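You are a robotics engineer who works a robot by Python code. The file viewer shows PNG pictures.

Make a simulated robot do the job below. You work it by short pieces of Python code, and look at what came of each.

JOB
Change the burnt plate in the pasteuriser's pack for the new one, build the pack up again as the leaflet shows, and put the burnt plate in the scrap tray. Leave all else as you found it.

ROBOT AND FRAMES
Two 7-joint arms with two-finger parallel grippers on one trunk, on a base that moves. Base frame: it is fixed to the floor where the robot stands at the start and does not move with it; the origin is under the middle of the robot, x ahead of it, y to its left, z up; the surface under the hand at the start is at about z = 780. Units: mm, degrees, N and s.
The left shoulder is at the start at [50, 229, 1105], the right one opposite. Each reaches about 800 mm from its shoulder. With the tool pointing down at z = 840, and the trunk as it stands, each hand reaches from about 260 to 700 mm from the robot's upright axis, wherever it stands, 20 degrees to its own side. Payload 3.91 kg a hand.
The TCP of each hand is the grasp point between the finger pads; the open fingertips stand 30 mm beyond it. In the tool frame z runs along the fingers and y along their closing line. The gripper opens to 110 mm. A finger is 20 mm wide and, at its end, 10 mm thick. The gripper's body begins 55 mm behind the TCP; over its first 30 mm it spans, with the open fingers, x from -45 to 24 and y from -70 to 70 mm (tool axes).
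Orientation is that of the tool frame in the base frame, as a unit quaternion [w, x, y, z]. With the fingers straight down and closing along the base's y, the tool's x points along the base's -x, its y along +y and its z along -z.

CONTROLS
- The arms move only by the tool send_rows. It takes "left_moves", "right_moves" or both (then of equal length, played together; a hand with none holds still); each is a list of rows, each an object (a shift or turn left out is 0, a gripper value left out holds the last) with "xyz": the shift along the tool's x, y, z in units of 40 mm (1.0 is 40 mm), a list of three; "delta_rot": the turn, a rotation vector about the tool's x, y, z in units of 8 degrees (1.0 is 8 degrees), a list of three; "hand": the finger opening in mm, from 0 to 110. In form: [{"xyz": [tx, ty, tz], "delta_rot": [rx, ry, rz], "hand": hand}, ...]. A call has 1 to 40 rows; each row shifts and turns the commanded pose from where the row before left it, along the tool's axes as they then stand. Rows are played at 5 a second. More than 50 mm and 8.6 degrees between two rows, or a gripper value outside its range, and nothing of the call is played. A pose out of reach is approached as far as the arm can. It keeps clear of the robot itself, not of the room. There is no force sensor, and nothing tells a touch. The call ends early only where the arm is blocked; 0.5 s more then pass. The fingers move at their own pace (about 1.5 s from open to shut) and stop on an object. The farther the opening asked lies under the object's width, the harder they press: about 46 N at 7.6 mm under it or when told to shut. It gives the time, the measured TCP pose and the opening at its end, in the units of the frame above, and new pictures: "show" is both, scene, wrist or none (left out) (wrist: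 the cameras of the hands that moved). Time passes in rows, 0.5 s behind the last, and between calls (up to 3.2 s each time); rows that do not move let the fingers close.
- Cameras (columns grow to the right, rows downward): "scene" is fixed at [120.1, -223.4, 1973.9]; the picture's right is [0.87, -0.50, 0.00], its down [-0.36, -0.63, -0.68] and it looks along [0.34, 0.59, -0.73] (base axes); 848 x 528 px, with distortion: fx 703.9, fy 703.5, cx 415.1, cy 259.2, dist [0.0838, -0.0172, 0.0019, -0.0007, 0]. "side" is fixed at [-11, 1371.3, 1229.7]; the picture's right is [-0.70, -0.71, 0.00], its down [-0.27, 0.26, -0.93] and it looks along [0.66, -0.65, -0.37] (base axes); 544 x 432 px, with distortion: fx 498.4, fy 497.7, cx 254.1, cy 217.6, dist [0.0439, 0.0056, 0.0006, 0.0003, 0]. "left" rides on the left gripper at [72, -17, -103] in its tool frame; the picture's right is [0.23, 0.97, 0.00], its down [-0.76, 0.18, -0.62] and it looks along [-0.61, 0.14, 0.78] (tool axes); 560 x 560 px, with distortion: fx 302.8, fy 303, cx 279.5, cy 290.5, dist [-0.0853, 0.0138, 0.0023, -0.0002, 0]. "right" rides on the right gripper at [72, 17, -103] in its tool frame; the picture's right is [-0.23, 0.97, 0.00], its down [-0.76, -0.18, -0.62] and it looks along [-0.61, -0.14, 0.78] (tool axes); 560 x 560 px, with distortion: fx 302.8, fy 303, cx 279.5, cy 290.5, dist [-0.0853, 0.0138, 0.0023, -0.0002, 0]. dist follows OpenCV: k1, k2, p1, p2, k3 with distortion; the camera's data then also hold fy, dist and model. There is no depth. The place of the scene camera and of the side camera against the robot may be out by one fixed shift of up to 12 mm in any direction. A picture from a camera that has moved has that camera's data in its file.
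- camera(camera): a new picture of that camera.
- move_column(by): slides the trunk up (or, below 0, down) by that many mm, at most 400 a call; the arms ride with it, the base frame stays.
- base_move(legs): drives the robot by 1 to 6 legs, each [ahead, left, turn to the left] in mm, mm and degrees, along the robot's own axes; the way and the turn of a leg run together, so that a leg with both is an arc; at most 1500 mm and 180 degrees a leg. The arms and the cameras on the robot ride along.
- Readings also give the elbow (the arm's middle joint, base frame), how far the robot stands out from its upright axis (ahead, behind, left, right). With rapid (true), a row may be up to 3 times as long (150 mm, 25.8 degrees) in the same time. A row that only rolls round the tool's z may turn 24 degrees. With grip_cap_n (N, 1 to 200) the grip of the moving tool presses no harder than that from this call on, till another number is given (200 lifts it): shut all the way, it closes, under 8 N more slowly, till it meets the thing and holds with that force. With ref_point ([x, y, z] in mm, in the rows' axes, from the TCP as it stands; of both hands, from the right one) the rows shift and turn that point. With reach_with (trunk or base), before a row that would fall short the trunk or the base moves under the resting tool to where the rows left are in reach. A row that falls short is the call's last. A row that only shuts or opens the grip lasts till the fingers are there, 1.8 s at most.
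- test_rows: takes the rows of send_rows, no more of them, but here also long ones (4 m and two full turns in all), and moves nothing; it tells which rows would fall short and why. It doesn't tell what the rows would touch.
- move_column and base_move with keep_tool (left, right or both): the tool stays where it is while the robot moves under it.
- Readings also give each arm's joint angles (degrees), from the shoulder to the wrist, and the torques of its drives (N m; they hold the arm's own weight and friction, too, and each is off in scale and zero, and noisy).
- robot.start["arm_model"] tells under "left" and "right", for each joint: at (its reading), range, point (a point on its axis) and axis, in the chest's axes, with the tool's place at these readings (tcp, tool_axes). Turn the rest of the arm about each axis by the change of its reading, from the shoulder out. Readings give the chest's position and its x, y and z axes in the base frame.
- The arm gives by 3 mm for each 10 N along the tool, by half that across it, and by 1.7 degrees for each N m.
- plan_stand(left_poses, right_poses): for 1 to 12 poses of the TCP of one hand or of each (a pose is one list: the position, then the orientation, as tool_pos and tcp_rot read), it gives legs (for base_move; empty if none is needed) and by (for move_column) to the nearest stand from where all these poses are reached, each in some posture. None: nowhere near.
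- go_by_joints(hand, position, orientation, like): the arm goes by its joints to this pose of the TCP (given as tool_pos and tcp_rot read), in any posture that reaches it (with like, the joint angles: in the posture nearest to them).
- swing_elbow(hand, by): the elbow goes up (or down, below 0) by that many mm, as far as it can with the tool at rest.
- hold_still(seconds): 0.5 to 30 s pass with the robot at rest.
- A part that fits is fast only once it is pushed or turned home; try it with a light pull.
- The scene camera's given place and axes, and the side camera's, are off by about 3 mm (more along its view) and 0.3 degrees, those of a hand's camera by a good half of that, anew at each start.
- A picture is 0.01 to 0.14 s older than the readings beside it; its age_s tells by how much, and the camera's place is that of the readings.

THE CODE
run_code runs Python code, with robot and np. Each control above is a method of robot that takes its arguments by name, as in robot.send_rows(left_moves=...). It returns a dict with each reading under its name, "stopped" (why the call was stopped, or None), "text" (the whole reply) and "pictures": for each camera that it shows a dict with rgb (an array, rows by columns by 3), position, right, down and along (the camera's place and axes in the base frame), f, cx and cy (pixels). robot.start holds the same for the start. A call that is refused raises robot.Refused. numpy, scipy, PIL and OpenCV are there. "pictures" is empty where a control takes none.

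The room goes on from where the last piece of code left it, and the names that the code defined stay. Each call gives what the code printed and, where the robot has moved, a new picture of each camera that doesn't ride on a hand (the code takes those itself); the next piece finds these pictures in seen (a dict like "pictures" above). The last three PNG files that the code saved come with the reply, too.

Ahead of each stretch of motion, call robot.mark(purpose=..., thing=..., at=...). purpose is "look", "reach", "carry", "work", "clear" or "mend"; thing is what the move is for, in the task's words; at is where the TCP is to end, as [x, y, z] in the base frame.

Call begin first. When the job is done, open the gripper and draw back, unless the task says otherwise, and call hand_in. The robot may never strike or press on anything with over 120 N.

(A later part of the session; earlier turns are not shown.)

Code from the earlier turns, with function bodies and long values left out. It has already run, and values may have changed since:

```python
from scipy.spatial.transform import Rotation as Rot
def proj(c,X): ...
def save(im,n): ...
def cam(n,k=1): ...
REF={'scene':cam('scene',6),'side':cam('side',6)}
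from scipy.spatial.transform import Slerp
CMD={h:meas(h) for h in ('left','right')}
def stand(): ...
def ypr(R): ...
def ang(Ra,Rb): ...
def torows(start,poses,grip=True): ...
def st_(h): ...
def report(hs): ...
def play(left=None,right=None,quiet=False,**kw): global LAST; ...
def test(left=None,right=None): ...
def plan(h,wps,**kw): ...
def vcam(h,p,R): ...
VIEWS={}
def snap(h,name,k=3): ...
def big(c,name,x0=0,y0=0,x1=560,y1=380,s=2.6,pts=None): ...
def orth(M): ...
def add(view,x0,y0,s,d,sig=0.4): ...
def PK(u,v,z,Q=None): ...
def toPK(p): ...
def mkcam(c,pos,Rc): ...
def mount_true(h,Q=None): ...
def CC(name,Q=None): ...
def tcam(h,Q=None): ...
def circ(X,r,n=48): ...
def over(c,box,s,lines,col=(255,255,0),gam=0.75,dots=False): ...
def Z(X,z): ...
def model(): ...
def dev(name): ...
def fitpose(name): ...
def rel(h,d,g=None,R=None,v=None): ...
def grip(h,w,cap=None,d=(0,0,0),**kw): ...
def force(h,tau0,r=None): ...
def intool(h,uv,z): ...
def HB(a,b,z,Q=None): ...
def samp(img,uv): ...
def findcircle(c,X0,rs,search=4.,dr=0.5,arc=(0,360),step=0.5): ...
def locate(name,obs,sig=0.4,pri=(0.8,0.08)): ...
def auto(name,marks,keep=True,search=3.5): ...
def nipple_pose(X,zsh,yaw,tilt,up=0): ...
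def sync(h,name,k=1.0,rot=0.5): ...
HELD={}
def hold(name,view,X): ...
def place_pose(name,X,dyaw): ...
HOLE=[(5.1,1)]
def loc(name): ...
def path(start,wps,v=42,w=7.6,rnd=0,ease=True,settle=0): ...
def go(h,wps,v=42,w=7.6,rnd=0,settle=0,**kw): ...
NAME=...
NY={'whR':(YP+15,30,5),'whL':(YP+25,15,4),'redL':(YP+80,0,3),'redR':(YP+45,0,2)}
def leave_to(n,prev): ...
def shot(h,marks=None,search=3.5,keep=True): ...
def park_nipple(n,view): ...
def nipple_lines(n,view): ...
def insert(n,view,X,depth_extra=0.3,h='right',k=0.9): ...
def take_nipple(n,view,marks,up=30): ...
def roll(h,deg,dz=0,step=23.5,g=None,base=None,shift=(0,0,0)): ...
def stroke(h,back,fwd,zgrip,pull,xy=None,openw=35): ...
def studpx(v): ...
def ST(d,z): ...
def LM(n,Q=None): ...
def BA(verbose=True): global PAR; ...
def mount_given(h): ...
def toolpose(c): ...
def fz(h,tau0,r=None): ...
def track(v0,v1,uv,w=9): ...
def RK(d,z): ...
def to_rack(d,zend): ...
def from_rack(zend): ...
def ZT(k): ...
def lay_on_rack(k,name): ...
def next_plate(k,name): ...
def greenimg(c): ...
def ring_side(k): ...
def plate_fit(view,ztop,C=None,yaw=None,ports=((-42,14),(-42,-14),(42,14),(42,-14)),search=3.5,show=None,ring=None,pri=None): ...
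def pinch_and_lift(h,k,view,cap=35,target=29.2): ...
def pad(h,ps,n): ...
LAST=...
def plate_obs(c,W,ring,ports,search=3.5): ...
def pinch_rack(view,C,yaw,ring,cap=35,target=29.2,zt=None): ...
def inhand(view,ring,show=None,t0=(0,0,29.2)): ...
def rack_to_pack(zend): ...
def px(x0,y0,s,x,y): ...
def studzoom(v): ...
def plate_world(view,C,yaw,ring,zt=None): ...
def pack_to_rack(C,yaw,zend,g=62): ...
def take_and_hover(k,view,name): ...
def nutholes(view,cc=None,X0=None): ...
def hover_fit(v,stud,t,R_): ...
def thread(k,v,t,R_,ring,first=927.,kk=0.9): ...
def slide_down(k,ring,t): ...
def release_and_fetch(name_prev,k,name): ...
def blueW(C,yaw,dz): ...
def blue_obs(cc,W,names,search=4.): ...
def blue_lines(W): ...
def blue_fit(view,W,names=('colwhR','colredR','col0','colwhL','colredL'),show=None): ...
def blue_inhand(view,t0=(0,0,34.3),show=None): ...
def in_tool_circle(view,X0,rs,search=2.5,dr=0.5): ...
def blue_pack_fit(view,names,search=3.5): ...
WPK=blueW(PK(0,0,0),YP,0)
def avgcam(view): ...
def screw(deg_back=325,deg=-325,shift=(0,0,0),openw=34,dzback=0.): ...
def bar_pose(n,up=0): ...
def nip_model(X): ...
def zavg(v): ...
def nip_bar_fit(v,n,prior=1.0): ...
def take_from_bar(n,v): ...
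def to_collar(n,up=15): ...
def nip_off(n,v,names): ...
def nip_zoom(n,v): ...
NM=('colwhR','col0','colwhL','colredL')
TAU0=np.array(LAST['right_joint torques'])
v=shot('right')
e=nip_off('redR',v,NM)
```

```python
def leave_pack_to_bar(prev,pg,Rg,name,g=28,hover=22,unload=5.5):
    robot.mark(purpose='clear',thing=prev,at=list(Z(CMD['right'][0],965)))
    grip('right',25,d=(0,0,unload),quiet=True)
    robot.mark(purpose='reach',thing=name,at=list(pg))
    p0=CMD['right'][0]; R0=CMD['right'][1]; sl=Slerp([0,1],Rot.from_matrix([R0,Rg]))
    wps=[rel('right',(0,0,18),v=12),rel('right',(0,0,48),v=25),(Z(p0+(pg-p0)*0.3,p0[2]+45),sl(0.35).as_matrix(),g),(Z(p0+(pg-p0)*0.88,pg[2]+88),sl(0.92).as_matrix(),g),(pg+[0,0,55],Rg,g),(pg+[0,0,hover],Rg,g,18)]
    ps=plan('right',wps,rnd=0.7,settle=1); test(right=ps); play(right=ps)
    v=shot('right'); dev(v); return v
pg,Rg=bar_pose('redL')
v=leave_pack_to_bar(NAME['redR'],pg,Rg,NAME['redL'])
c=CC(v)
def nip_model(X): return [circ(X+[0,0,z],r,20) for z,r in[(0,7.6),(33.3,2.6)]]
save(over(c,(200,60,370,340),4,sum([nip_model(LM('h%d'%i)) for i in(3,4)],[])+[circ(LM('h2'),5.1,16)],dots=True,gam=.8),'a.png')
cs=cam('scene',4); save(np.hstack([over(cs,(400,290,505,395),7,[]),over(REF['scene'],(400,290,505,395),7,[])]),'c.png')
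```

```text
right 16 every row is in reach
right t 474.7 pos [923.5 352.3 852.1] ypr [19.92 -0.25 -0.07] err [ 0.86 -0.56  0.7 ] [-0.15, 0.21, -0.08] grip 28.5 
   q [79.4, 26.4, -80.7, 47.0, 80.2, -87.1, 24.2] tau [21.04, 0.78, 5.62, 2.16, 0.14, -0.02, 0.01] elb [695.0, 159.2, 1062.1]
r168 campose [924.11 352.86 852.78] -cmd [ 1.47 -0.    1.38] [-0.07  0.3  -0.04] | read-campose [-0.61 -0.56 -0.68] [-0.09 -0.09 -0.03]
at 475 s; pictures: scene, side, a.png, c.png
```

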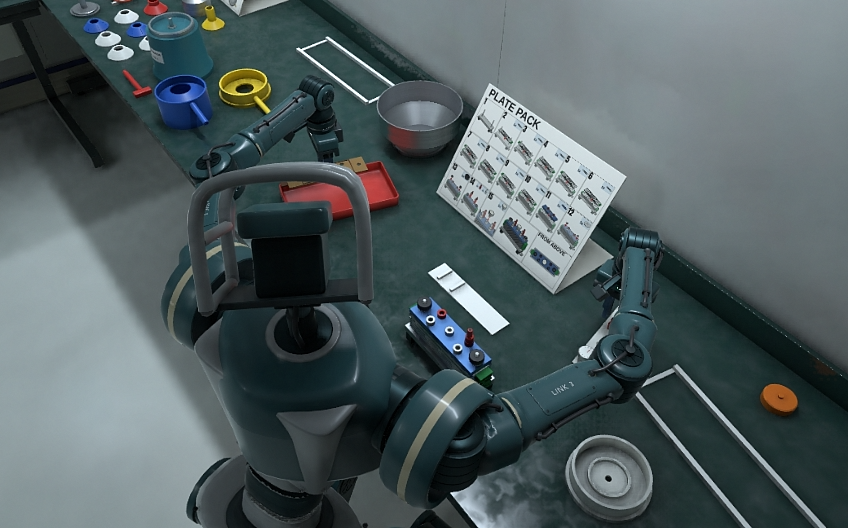

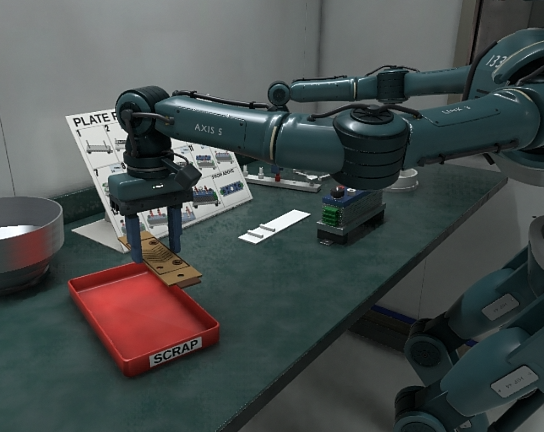

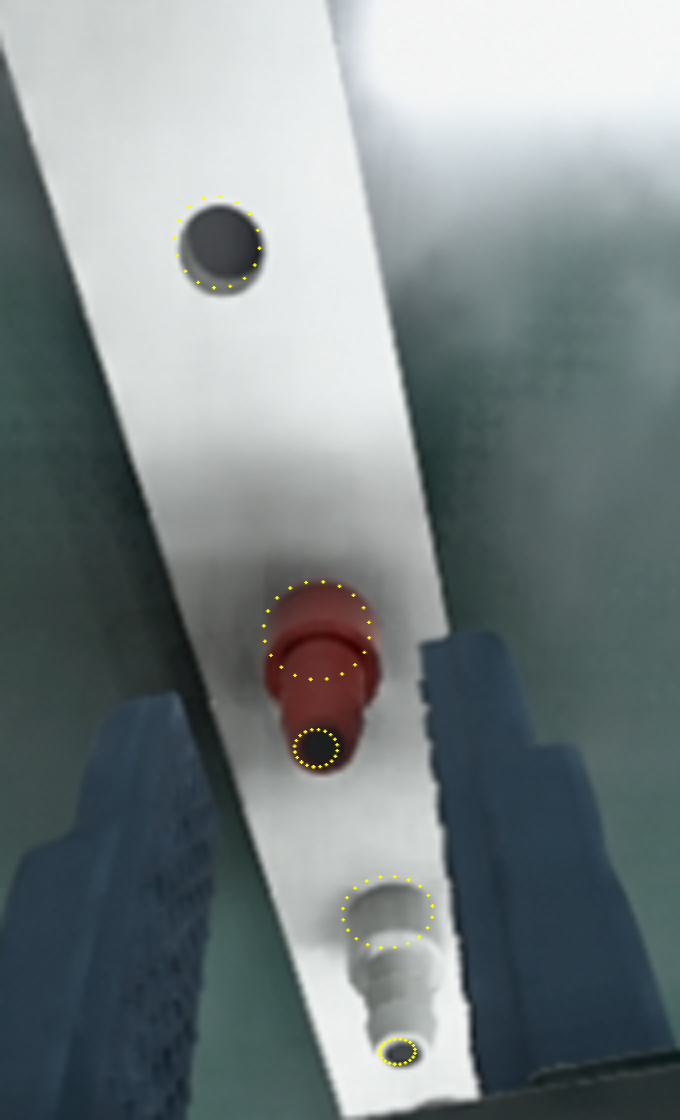

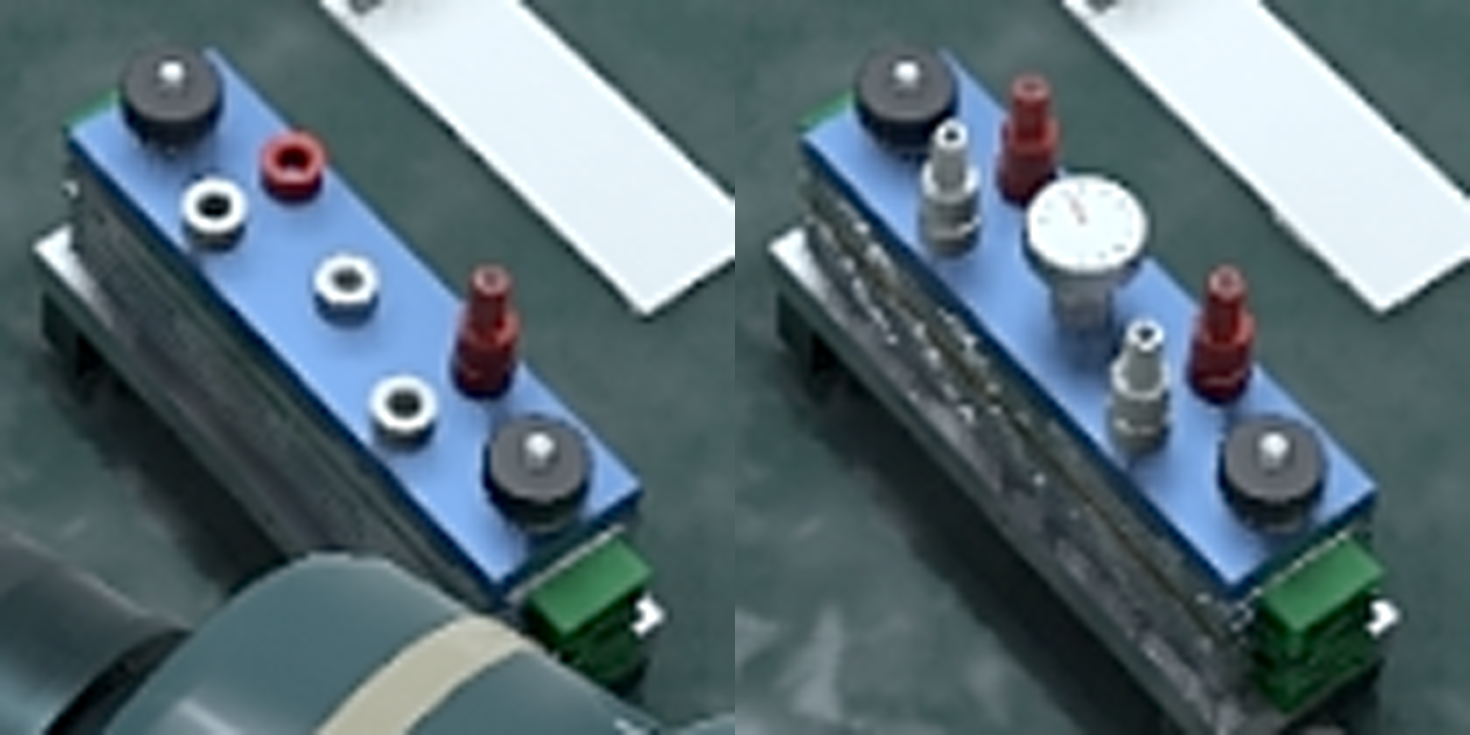

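```python
v2=take_from_bar('redL',v)
v=to_collar('redL',up=14)
NM=('col0','colwhL','colwhR')
e=nip_off('redL',v,NM); cc=VIEWS[v]['cc']
save(over(cc,(150,0,480,340),3,blue_lines(WPK),dots=True,gam=.8),'a.png')
save(np.hstack([over(VIEWS[k],(245,195,315,300),9,[],gam=.7) for k in(v2,v)]),'b.png')
```

```text
tip [0.5 1.1 0. ] 1.94
r168 tool [923.83 351.81 852.4 ] [19.96 -0.3   0.04] shift [ 0.02 -0.77 -0.04] -cmd [ 1.18 -1.05  1.  ] res px [-0.1, -0.0]
right t 476.0 pos [920.7 353.  829.8] ypr [19.81 -0.45  0.08] err [-1.94  0.14  0.4 ] [-0.08, 0.45, -0.19] grip 26.0 
   q [77.1, 25.6, -80.7, 45.5, 79.3, -84.8, 23.6] tau [21.03, 0.47, 5.83, 1.14, 0.13, 0.0, -0.1] elb [691.7, 163.3, 1052.3]
 tip [-0.3  0.6  0. ] 1.95
r169 tool [921.97 351.96 829.93] [19.83 -0.46  0.03] shift [ 0.58 -0.83  0.34] -cmd [-0.68 -0.9   0.53] res px [-0.1, 0.0]
d [-0.95  0.61  0.52]
right t 476.8 pos [921.9 354.3 829.1] ypr [19.81  0.23 -0.04] err [-0.74  1.44 -0.3 ] [0.04, -0.23, -0.19] grip 14.6 
   q [77.0, 26.1, -80.7, 46.7, 79.0, -84.3, 24.2] tau [21.23, 2.04, 5.23, 1.97, 0.13, -0.43, -0.04] elb [692.0, 160.6, 1050.7]
r170 campose [921.65 352.27 828.27] -cmd [-0.99 -0.59 -1.13] [ 0.04 -0.23 -0.03] | read-campose [0.25 2.03 0.83] [-0.    0.   -0.16]
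 tip [-1.7 -0.2  0. ] 2.07
r170 tool [922.63 352.44 829.18] [19.97  0.23 -0.04] shift [ 0.85 -0.85  0.5 ] -cmd [-0.02 -0.43 -0.22] res px [-0.1, 0.1]
in tool [-0.02  0.42 34.79]
right 19 every row is in reach
right t 480.7 pos [596.5 502.8 934.1] ypr [86.92  0.32  0.01] err [-1.16  0.47  0.01] [0.32, -0.01, -0.02] grip 14.6 
   q [85.0, 15.2, -82.4, 104.1, 86.8, -97.1, 25.3] tau [16.13, 0.28, 7.57, 1.61, 0.15, 0.01, -0.12] elb [691.4, 220.0, 1086.1]
r171 campose [597.71 503.32 933.25] -cmd [ 0.05  0.99 -0.84] [ 0.17  0.08 -0.  ] | read-campose [-1.21 -0.52  0.85] [ 0.15 -0.09 -0.01]
   col0 [0.6 0.4] 4.06   colwhL [1.1 0.4] 4.09   colwhR [0.6 0.6] 4.61
r171 tool [596.91 502.8  933.74] [87.01  0.16  0.09] shift [-0.19 -0.26  0.07] -cmd [-0.75  0.47 -0.35] res px [-0.2, 0.1, 0.5, -0.2, -0.2, 0.0]
off [-0.8   0.57 13.65]  in tool [-0.53  0.83  0.  ]
at 481 s; pictures: scene, side, a.png, b.png
```

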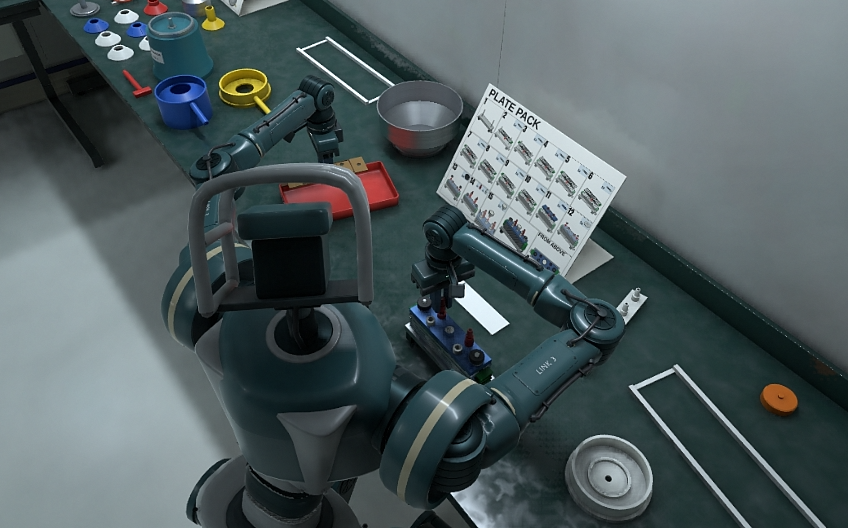

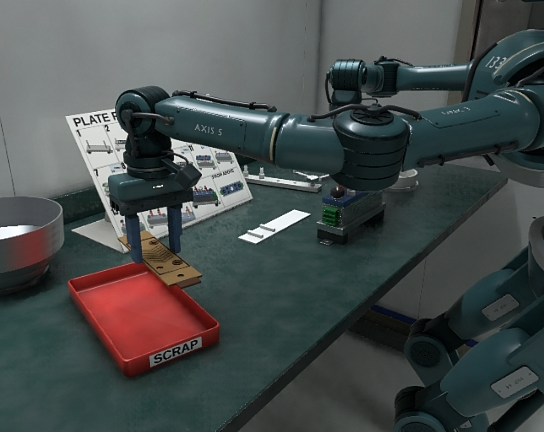

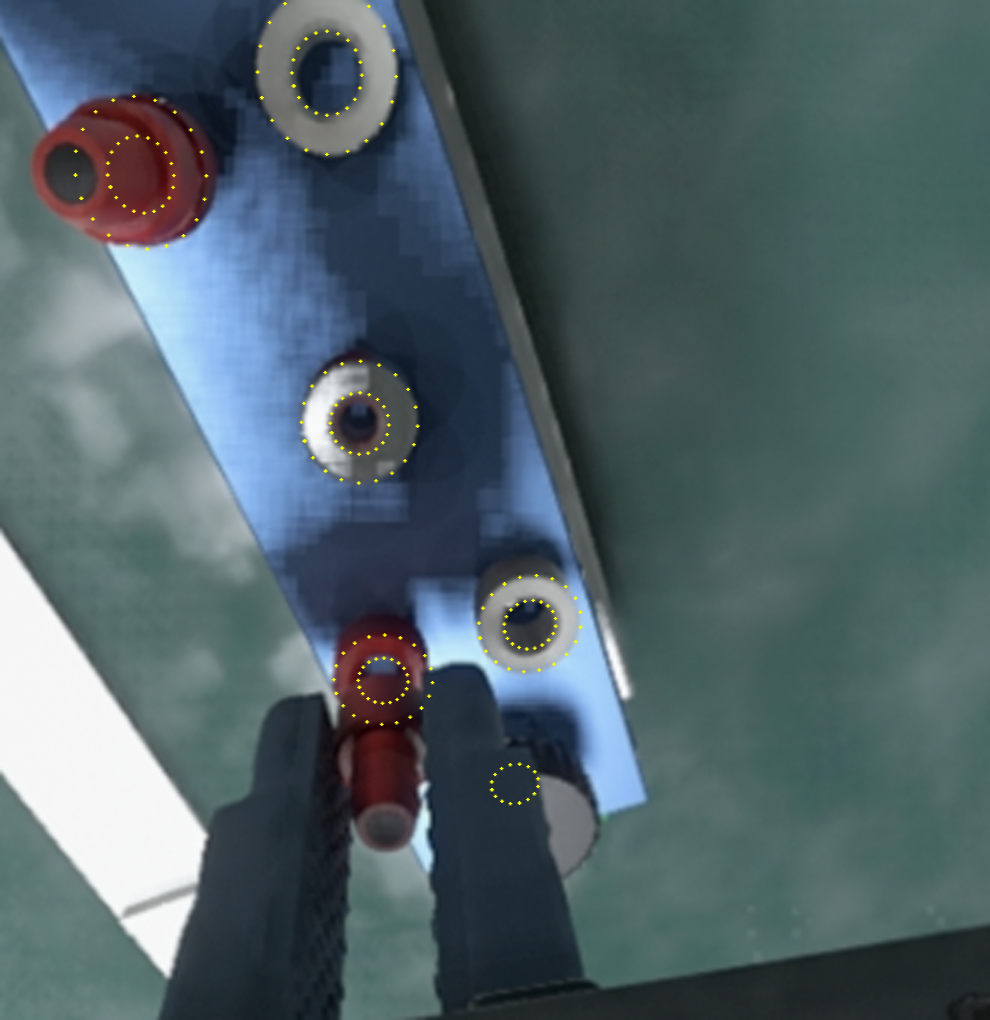

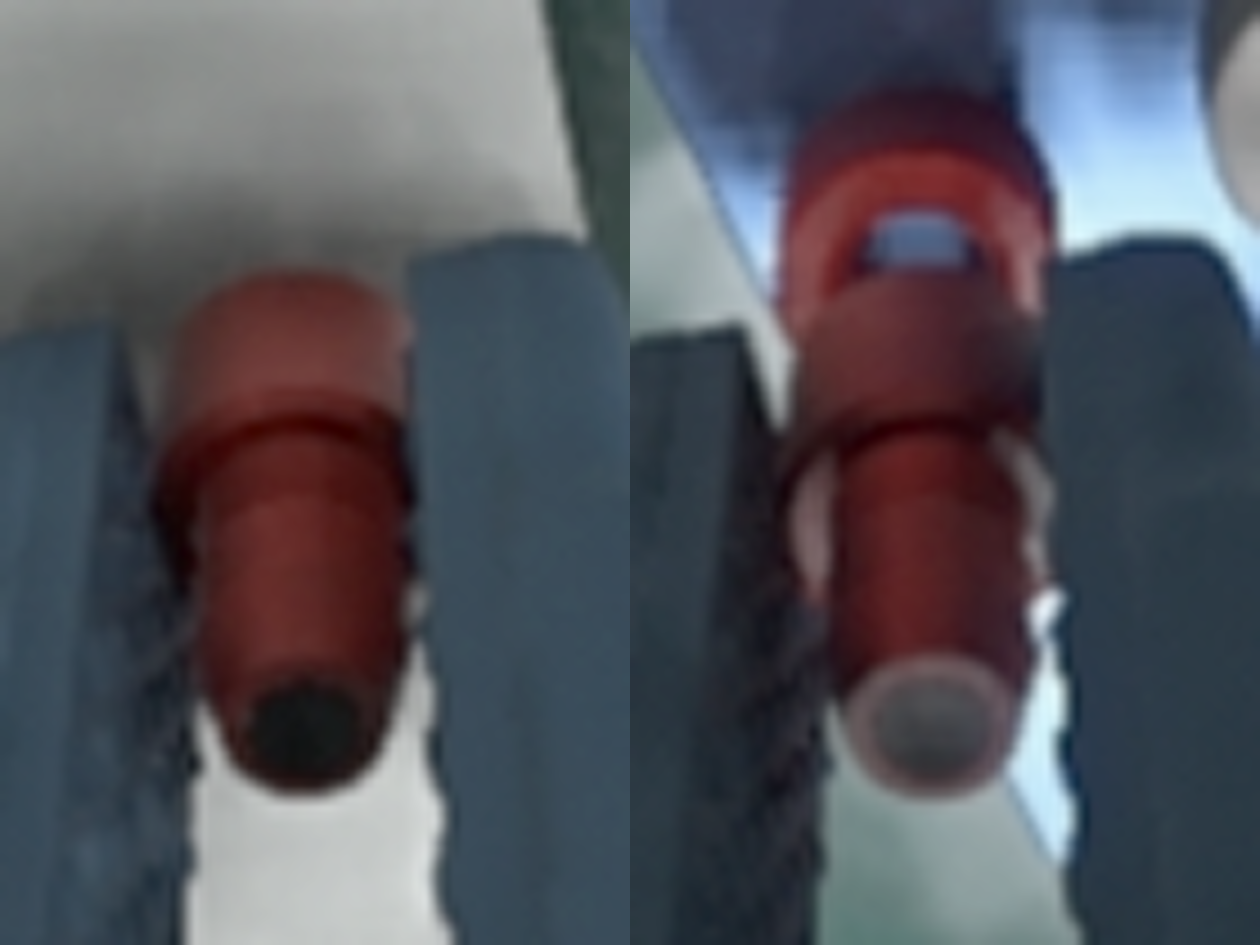

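```python
def set_inhand(n,tip,edge,z):
    a=intool('right',px(245,195,9,*tip),z-33.3); b=intool('right',px(245,195,9,*edge),z)[:2]-7.7*np.array([72,17])/np.hypot(72,17)
    HELD[n]['t']=np.array([(a[0]-0.5+b[0]-0.2)/2,(a[1]+b[1])/2-0.25,z]); print('tip',a,'edge',b,'->',HELD[n]['t'])
def start_in(n,v,NM,mouth=9.8,first=1.0):
    e=nip_off(n,v,NM)
    if np.linalg.norm(e[:2])>0.45:
        go('right',[rel('right',(-0.85*e[0],-0.85*e[1],mouth-e[2]))],v=3)
        v=shot('right'); e=nip_off(n,v,NM)
    assert np.linalg.norm(e[:2])<1.3
    tau=np.array(LAST['right_joint torques'])
    robot.mark(purpose='work',thing=NAME[n],at=list(CMD['right'][0]-[0,0,e[2]]))
    go('right',[rel('right',(-0.9*e[0],-0.9*e[1],-0.8),v=1.5),rel('right',(-0.9*e[0],-0.9*e[1],first-e[2]),v=2.5)])
    F=force('right',tau); print('F',F)
    v=shot('right'); e=nip_off(n,v,NM); save(nip_zoom(n,v),'a.png')
    return v,e,tau,F
def push_home(n,e,NM,tau):
    go('right',[rel('right',(0,0,-e[2]-2.0),v=3)])
    F=force('right',tau); print('F',F)
    v=shot('right'); e=nip_off(n,v,NM); save(nip_zoom(n,v),'b.png'); return v,e,F
set_inhand('redL',(303,728),(305,270),34.6)
v,e,TAU0,F=start_in('redL',v,NM)
if e[2]<6.2 and F[2]>-17: v,e,F=push_home('redL',e,NM,TAU0)
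```

```text
tip [1.15 0.41 1.3 ] edge [0.61 0.27] -> [ 0.53  0.09 34.6 ]
   col0 [0.6 0.4] 4.06   colwhL [1.1 0.4] 4.09   colwhR [0.6 0.6] 4.61
r171 tool [596.91 502.8  933.74] [87.01  0.16  0.09] shift [-0.19 -0.26  0.07] -cmd [-0.75  0.47 -0.35] res px [-0.2, 0.1, 0.5, -0.2, -0.2, 0.0]
off [-0.5  -0.   13.84]  in tool [0.03 0.5  0.  ]
right t 481.5 pos [596.2 503.  929. ] ypr [86.92  0.32  0.01] err [-1.89  0.67 -1.05] [0.32, -0.01, -0.02] grip 14.6 
   q [84.5, 15.4, -82.7, 104.3, 86.2, -96.7, 25.4] tau [15.85, 0.06, 7.46, 0.89, 0.13, -0.19, -0.1] elb [690.7, 220.5, 1084.8]
   col0 [-0.2  0.7] 4.32   colwhL [0.  1.1] 4.05   colwhR [-0.3  0.3] 4.41
r172 tool [596.56 502.32 929.09] [87.05  0.16  0.07] shift [ 0.27 -0.55 -0.59] -cmd [-1.52 -0.01 -0.96] res px [-0.2, 0.0, 0.4, -0.2, -0.1, 0.1]
off [-0.84 -0.49  9.19]  in tool [ 0.53  0.81 -0.  ]
right t 482.6 pos [597.3 502.9 924.2] ypr [86.92  0.4   0.09] err [-1.54  0.13  2.33] [0.41, 0.07, -0.02] grip 14.6 
   q [84.1, 15.5, -83.0, 104.1, 85.7, -96.3, 24.9] tau [12.58, 1.07, 5.02, 0.64, -0.09, -0.22, -0.08] elb [690.6, 217.6, 1085.3]
F [ 0.94 -0.71 -8.87]
   col0 [0.4 1.5] 4.63   colwhL [0.7 1.7] 3.99   colwhR [0.4 1.5] 4.53
r173 tool [597.31 502.81 925.33] [87.09  0.34  0.13] shift [-0.25 -0.79  0.44] -cmd [-1.53  0.05  3.46] res px [-0.2, 0.2, 0.4, -0.2, -0.1, -0.0]
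off [-0.12  0.12  5.43]  in tool [-0.12  0.13  0.  ]
right t 483.6 pos [598.1 503.2 920.2] ypr [86.92  0.49  0.01] err [-0.74  0.43  5.76] [0.49, -0.01, -0.02] grip 14.6 
   q [84.0, 15.6, -84.3, 104.1, 85.3, -95.0, 24.9] tau [10.32, 0.82, 3.17, -0.58, -0.07, -0.04, -0.03] elb [690.2, 215.3, 1083.3]
F [  2.07   2.41 -16.77]
   col0 [ 0.2 -0.5] 4.46   colwhL [ 0.6 -0.3] 4.21   colwhR [ 0.2 -0.3] 4.49
r174 tool [597.34 502.83 919.88] [87.11  0.38  0.03] shift [-0.56 -0.   -0.05] -cmd [-1.5   0.06  5.44] res px [-0.1, 0.3, 0.4, -0.4, -0.1, 0.0]
off [-0.03  0.16 -0.02]  in tool [-0.16  0.04  0.  ]
at 484 s; pictures: scene, side, a.png, b.png
```

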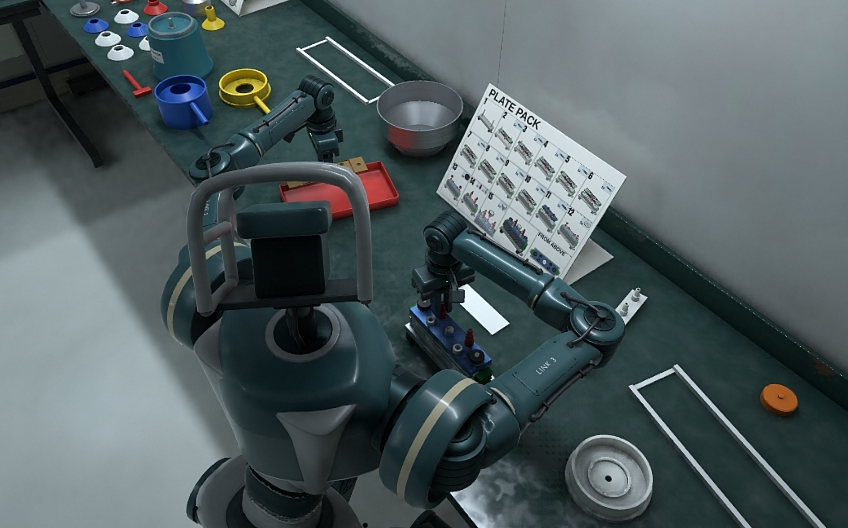

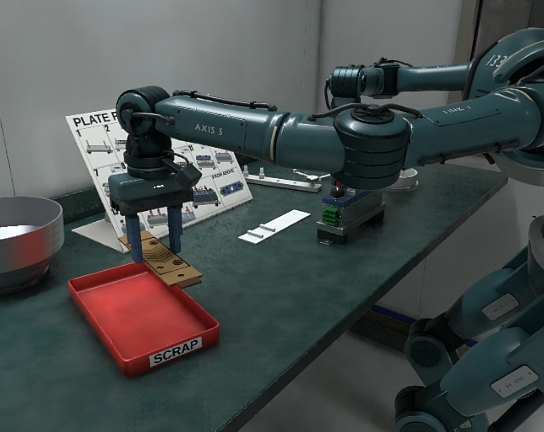

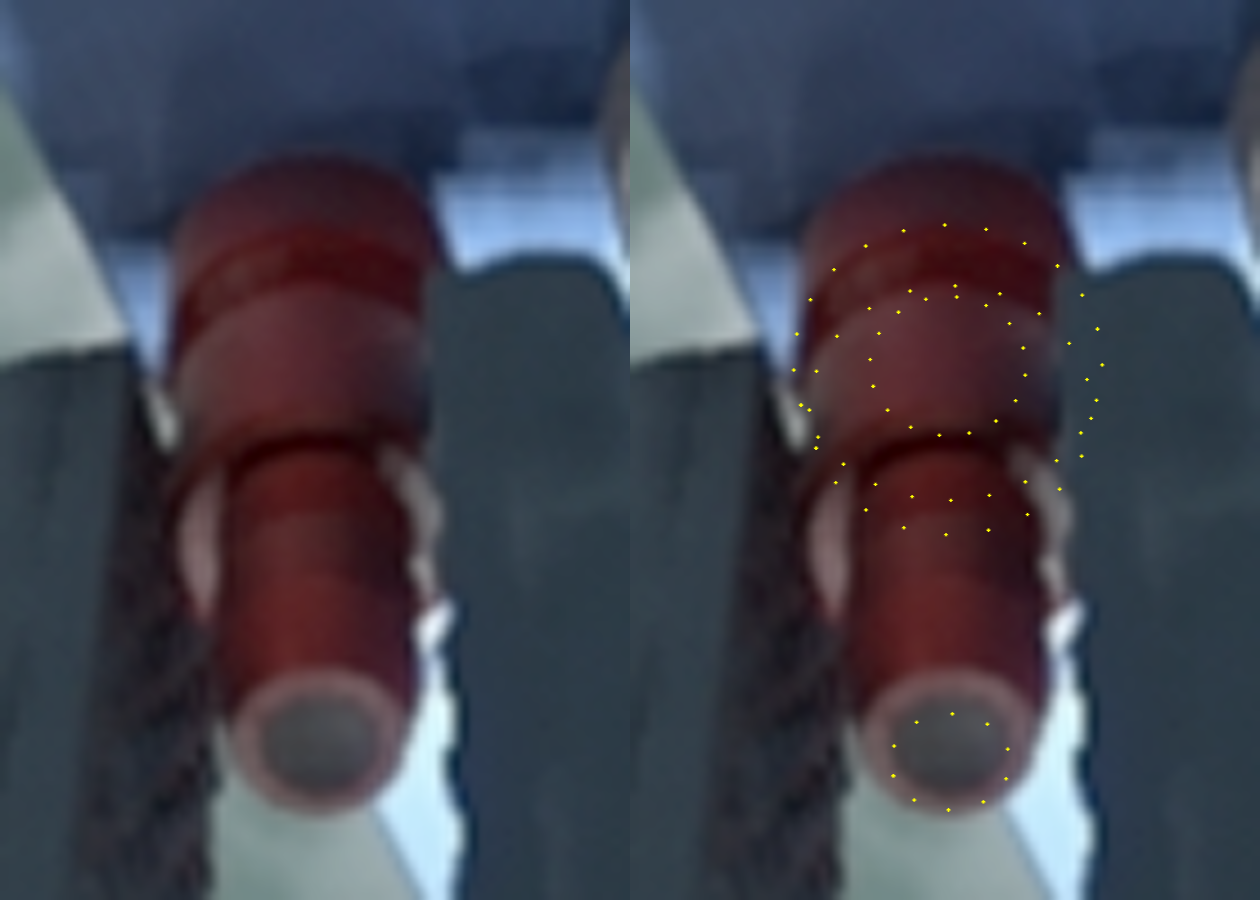

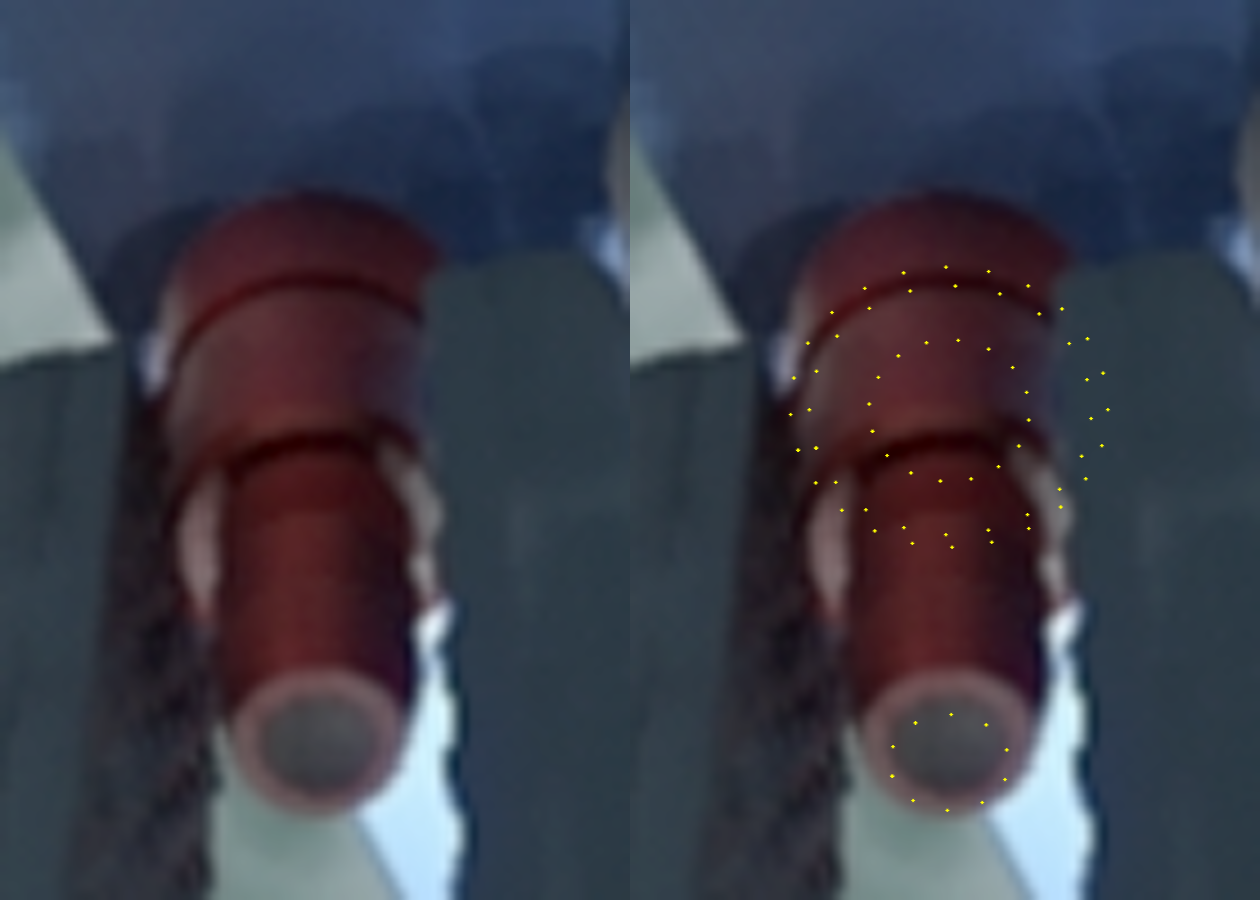

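```python
pg,Rg=bar_pose('whL')
v=leave_pack_to_bar(NAME['redL'],pg,Rg,NAME['whL'])
c=CC(v)
save(over(c,(200,60,370,340),4,sum([nip_model(LM('h%d'%i)) for i in(4,5)],[])+[circ(LM('h%d'%i),5.1,16) for i in(2,3)],dots=True,gam=1),'a.png')
cs=cam('scene',4); save(np.hstack([over(cs,(400,290,505,395),7,[]),over(REF['scene'],(400,290,505,395),7,[])]),'c.png')
save(np.hstack([over(VIEWS[k],(100,0,460,350),2,[],gam=.9) for k in('r14','r9')]),'b.png')
```

```text
right 18 every row is in reach
right t 488.2 pos [965.5 369.5 852.3] ypr [20.23 15.15 -0.14] err [-0.93  0.65  0.  ] [-0.07, -0.19, 0.2] grip 28.2 
   q [77.5, 27.0, -78.6, 48.7, 71.3, -73.2, 25.9] tau [22.59, 1.64, 5.58, 2.28, 0.06, 0.16, -0.04] elb [691.7, 153.5, 1057.0]
r175 campose [966.16 368.37 852.26] -cmd [-0.27 -0.48 -0.04] [-0.06 -0.1   0.2 ] | read-campose [-0.66  1.13  0.04] [-0.01 -0.09 -0.  ]
at 488 s; pictures: scene, side, a.png, c.png, b.png
```

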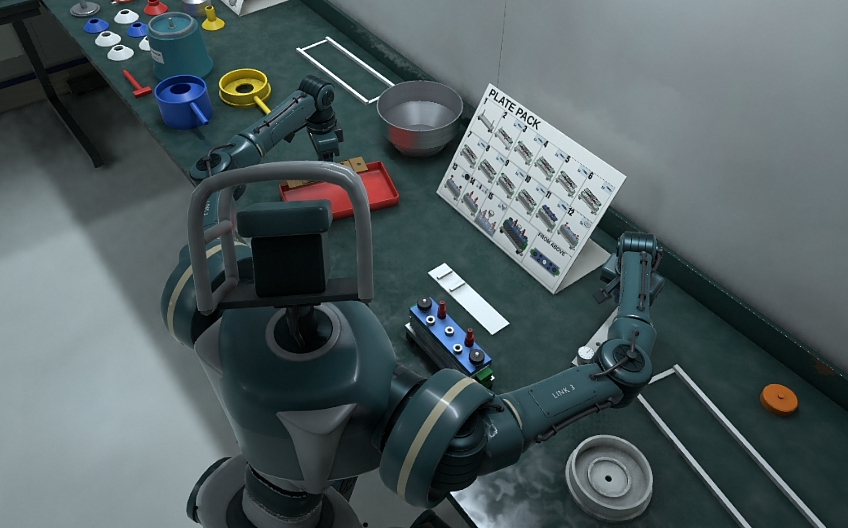

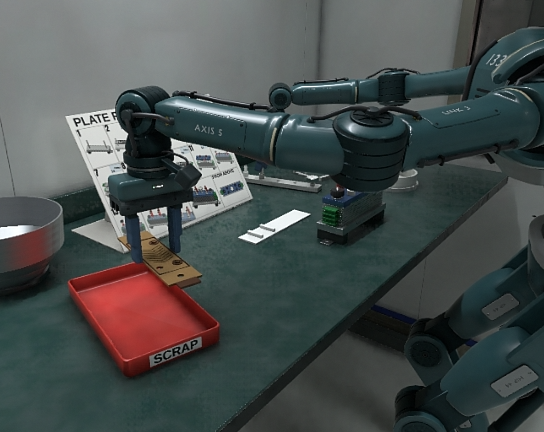

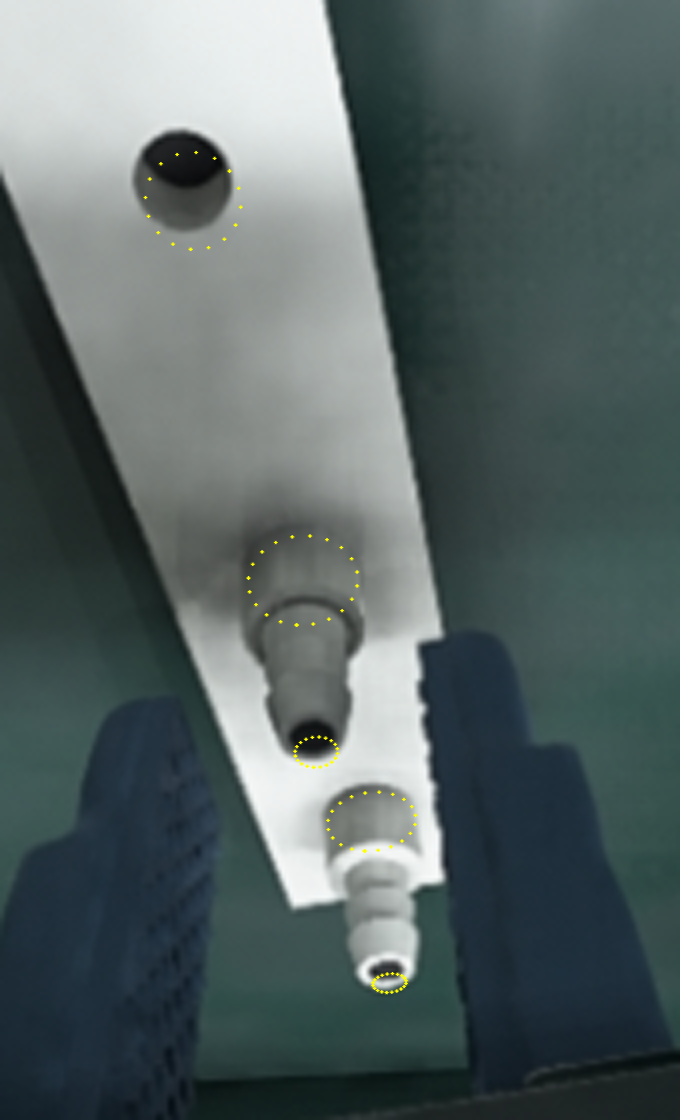

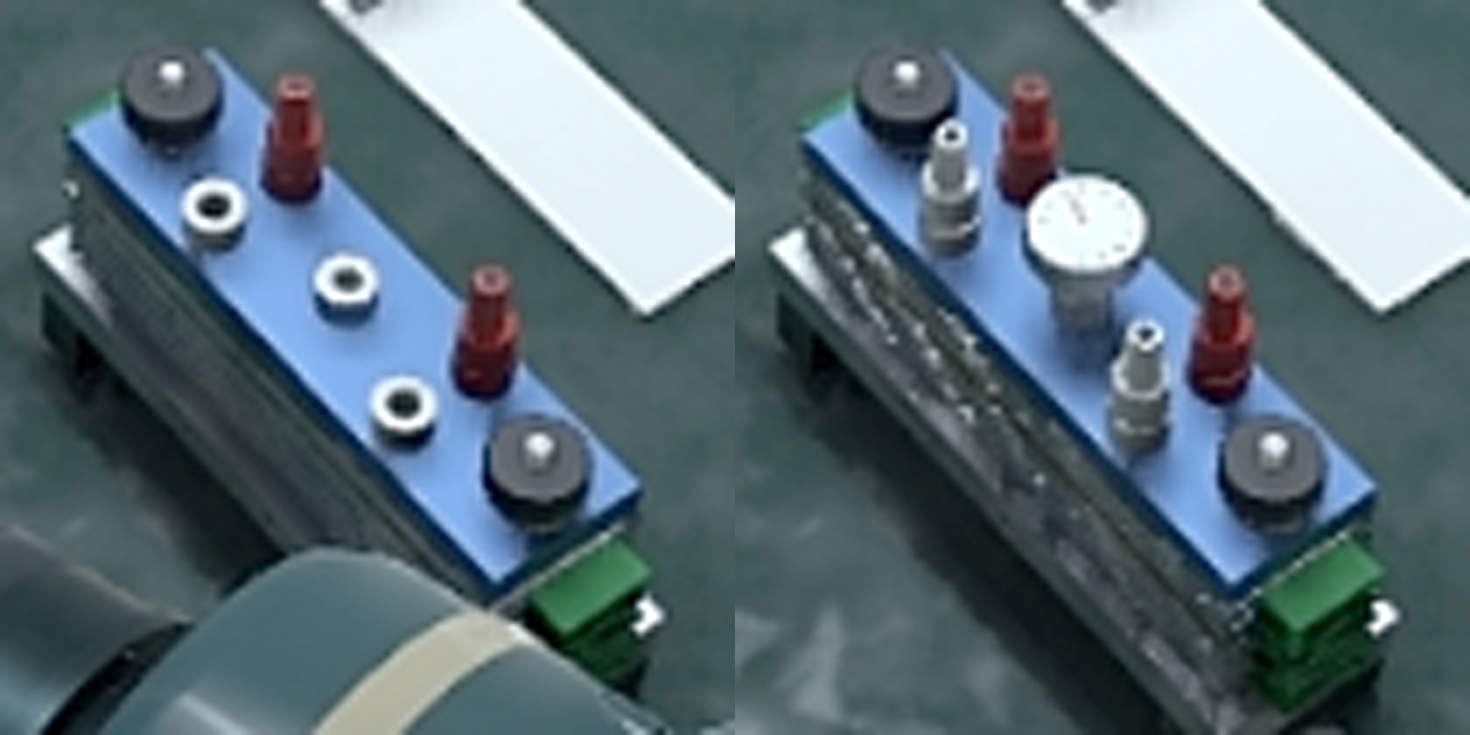

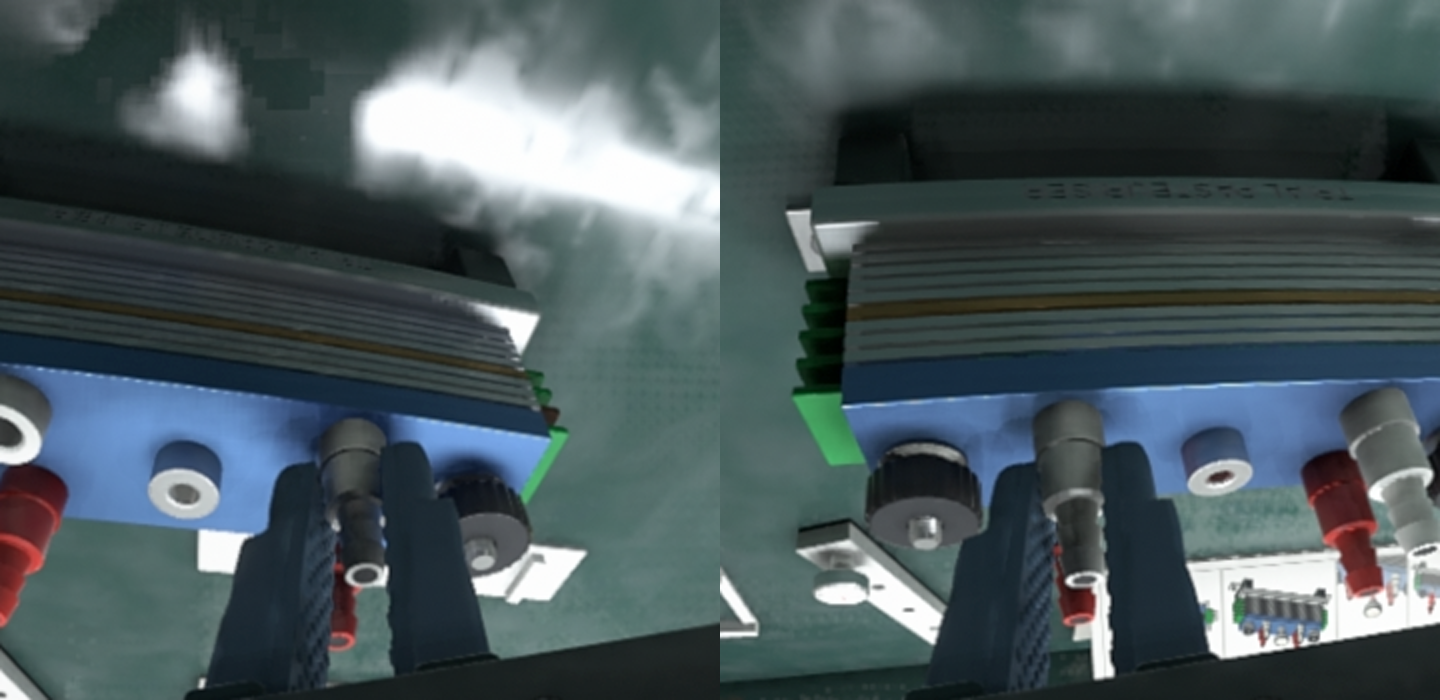

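```python
def nip_bar_fit(v,n,prior=1.0):
    hole=NY[n][2]; X0=LM('h%d'%hole)+[0,0,33.3]; cc=CC(v)
    X,s=findcircle(cc,X0,[(2.7,1)],4); print(' tip',X-X0,round(s,2),end='')
    H0=LM('h%d'%(hole-1)); H_,s=findcircle(cc,H0,HOLE,4); print(' hole',H_-H0,round(s,2))
    return locate(v,[(X0,proj(cc,X)[0]),(H0,proj(cc,H_)[0])],sig=0.7,pri=(prior,0.05))
v2=take_from_bar('whL',v)
v=to_collar('whL',up=14)
NM=('col0','colwhR')
e=nip_off('whL',v,NM); cc=VIEWS[v]['cc']
save(over(cc,(60,100,420,340),3,blue_lines(WPK),dots=True,gam=.8),'a.png')
save(np.hstack([over(VIEWS[k],(245,195,315,300),9,[],gam=.8) for k in(v2,v)]),'b.png')
p,R=blue_pack_fit('r14',('col0',)); S=Z(LM('colwhL'),885.3)
save(np.hstack([over(VIEWS['r14']['cc'],(245,195,315,300),9,[circ(S,7.7,20),circ(S+[0,0,33.3],2.6,12)],dots=True,gam=.8),over(VIEWS[v2]['cc'],(245,195,315,300),9,nip_model(LM('h4')),dots=True,gam=.8)]),'c.png')
```

```text
tip [-2.3 -0.8  0. ] 2.64 hole [-1.9 -1.2  0. ] 3.01
r175 tool [967.79 369.32 852.85] [20.22 15.07 -0.09] shift [1.96 0.39 0.57] -cmd [1.35 0.47 0.55] res px [-0.6, 0.1, 0.5, 0.2]
right t 489.7 pos [962.1 369.6 830.7] ypr [20.23 15.15 -0.14] err [-4.33  0.75  0.4 ] [-0.07, -0.19, 0.2] grip 25.9 
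   q [75.3, 26.4, -78.6, 47.9, 70.4, -71.0, 26.0] tau [21.44, 0.89, 5.45, 1.98, 0.05, 0.31, -0.1] elb [688.9, 158.5, 1044.2]
 tip [-3.  -0.2  0. ] 2.77 hole [-2.1 -0.4  0. ] 2.71
r176 tool [964.91 369.87 830.69] [20.2  15.15 -0.2 ] shift [2.15 0.24 0.57] -cmd [-1.52  1.02  0.39] res px [-0.6, 0.1, 0.5, 0.2]
d [-0.93 -1.48  0.66]
right t 490.3 pos [963.7 368.2 829.5] ypr [19.75 15.03 -0.05] err [-3.14  0.46 -0.8 ] [-0.04, -0.05, -0.27] grip 14.2 
   q [75.3, 26.5, -78.6, 48.0, 70.2, -71.1, 26.4] tau [21.48, 0.5, 5.03, 1.97, 0.06, 0.2, -0.12] elb [690.6, 157.6, 1043.5]
r177 campose [965.66 366.44 829.14] -cmd [-1.18 -1.3  -1.16] [-0.04 -0.2  -0.3 ] | read-campose [-1.96  1.76  0.36] [0.01 0.15 0.04]
 tip [-1.2 -2.5  0. ] 2.52 hole [-0.3 -2.3  0. ] 2.71
r177 tool [965.45 368.64 830.09] [19.72 15.17 -0.11] shift [0.78 1.32 0.77] -cmd [-1.39  0.9  -0.22] res px [0.1, 0.3, 0.2, 0.1]
in tool [ 2.98 -0.04 36.18]
right 20 every row is in reach
right t 494.8 pos [561.3 497.1 934. ] ypr [31.6  15.06  0.04] err [-2.56  1.52 -1.02] [0.06, -0.03, -0.33] grip 13.9 
   q [85.6, 14.4, -85.6, 119.2, 72.9, -96.4, 95.4] tau [13.91, 0.5, 7.29, 0.55, -0.02, -0.18, -0.04] elb [692.4, 224.7, 1093.8]
r178 campose [561.94 496.83 933.95] -cmd [-1.93  1.25 -1.07] [ 0.08  0.08 -0.31] | read-campose [-0.64  0.27  0.05] [-0.02 -0.11 -0.02]
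   col0 [0.4 0.6] 4.53   colwhR [0.1 0.7] 5.54
r178 tool [561.58 496.24 934.06] [31.61 14.97  0.1 ] shift [-0.04 -0.73  0.08] -cmd [-2.28  0.65 -0.96] res px [0.1, -0.2, -0.1, 0.2]
off [-2.32  0.67 13.04]  in tool [ 1.57  1.78 -0.42]
   col0 [ 0.6 -0.1] 3.56
r14 tool [563.44 495.71 918.75] [31.99 15.14 -0.02] shift [-0.61  0.22 -0.63] -cmd [-1.33  0.12  0.35] res px [0.0, -0.0]
at 495 s; pictures: scene, side, a.png, b.png, c.png
```

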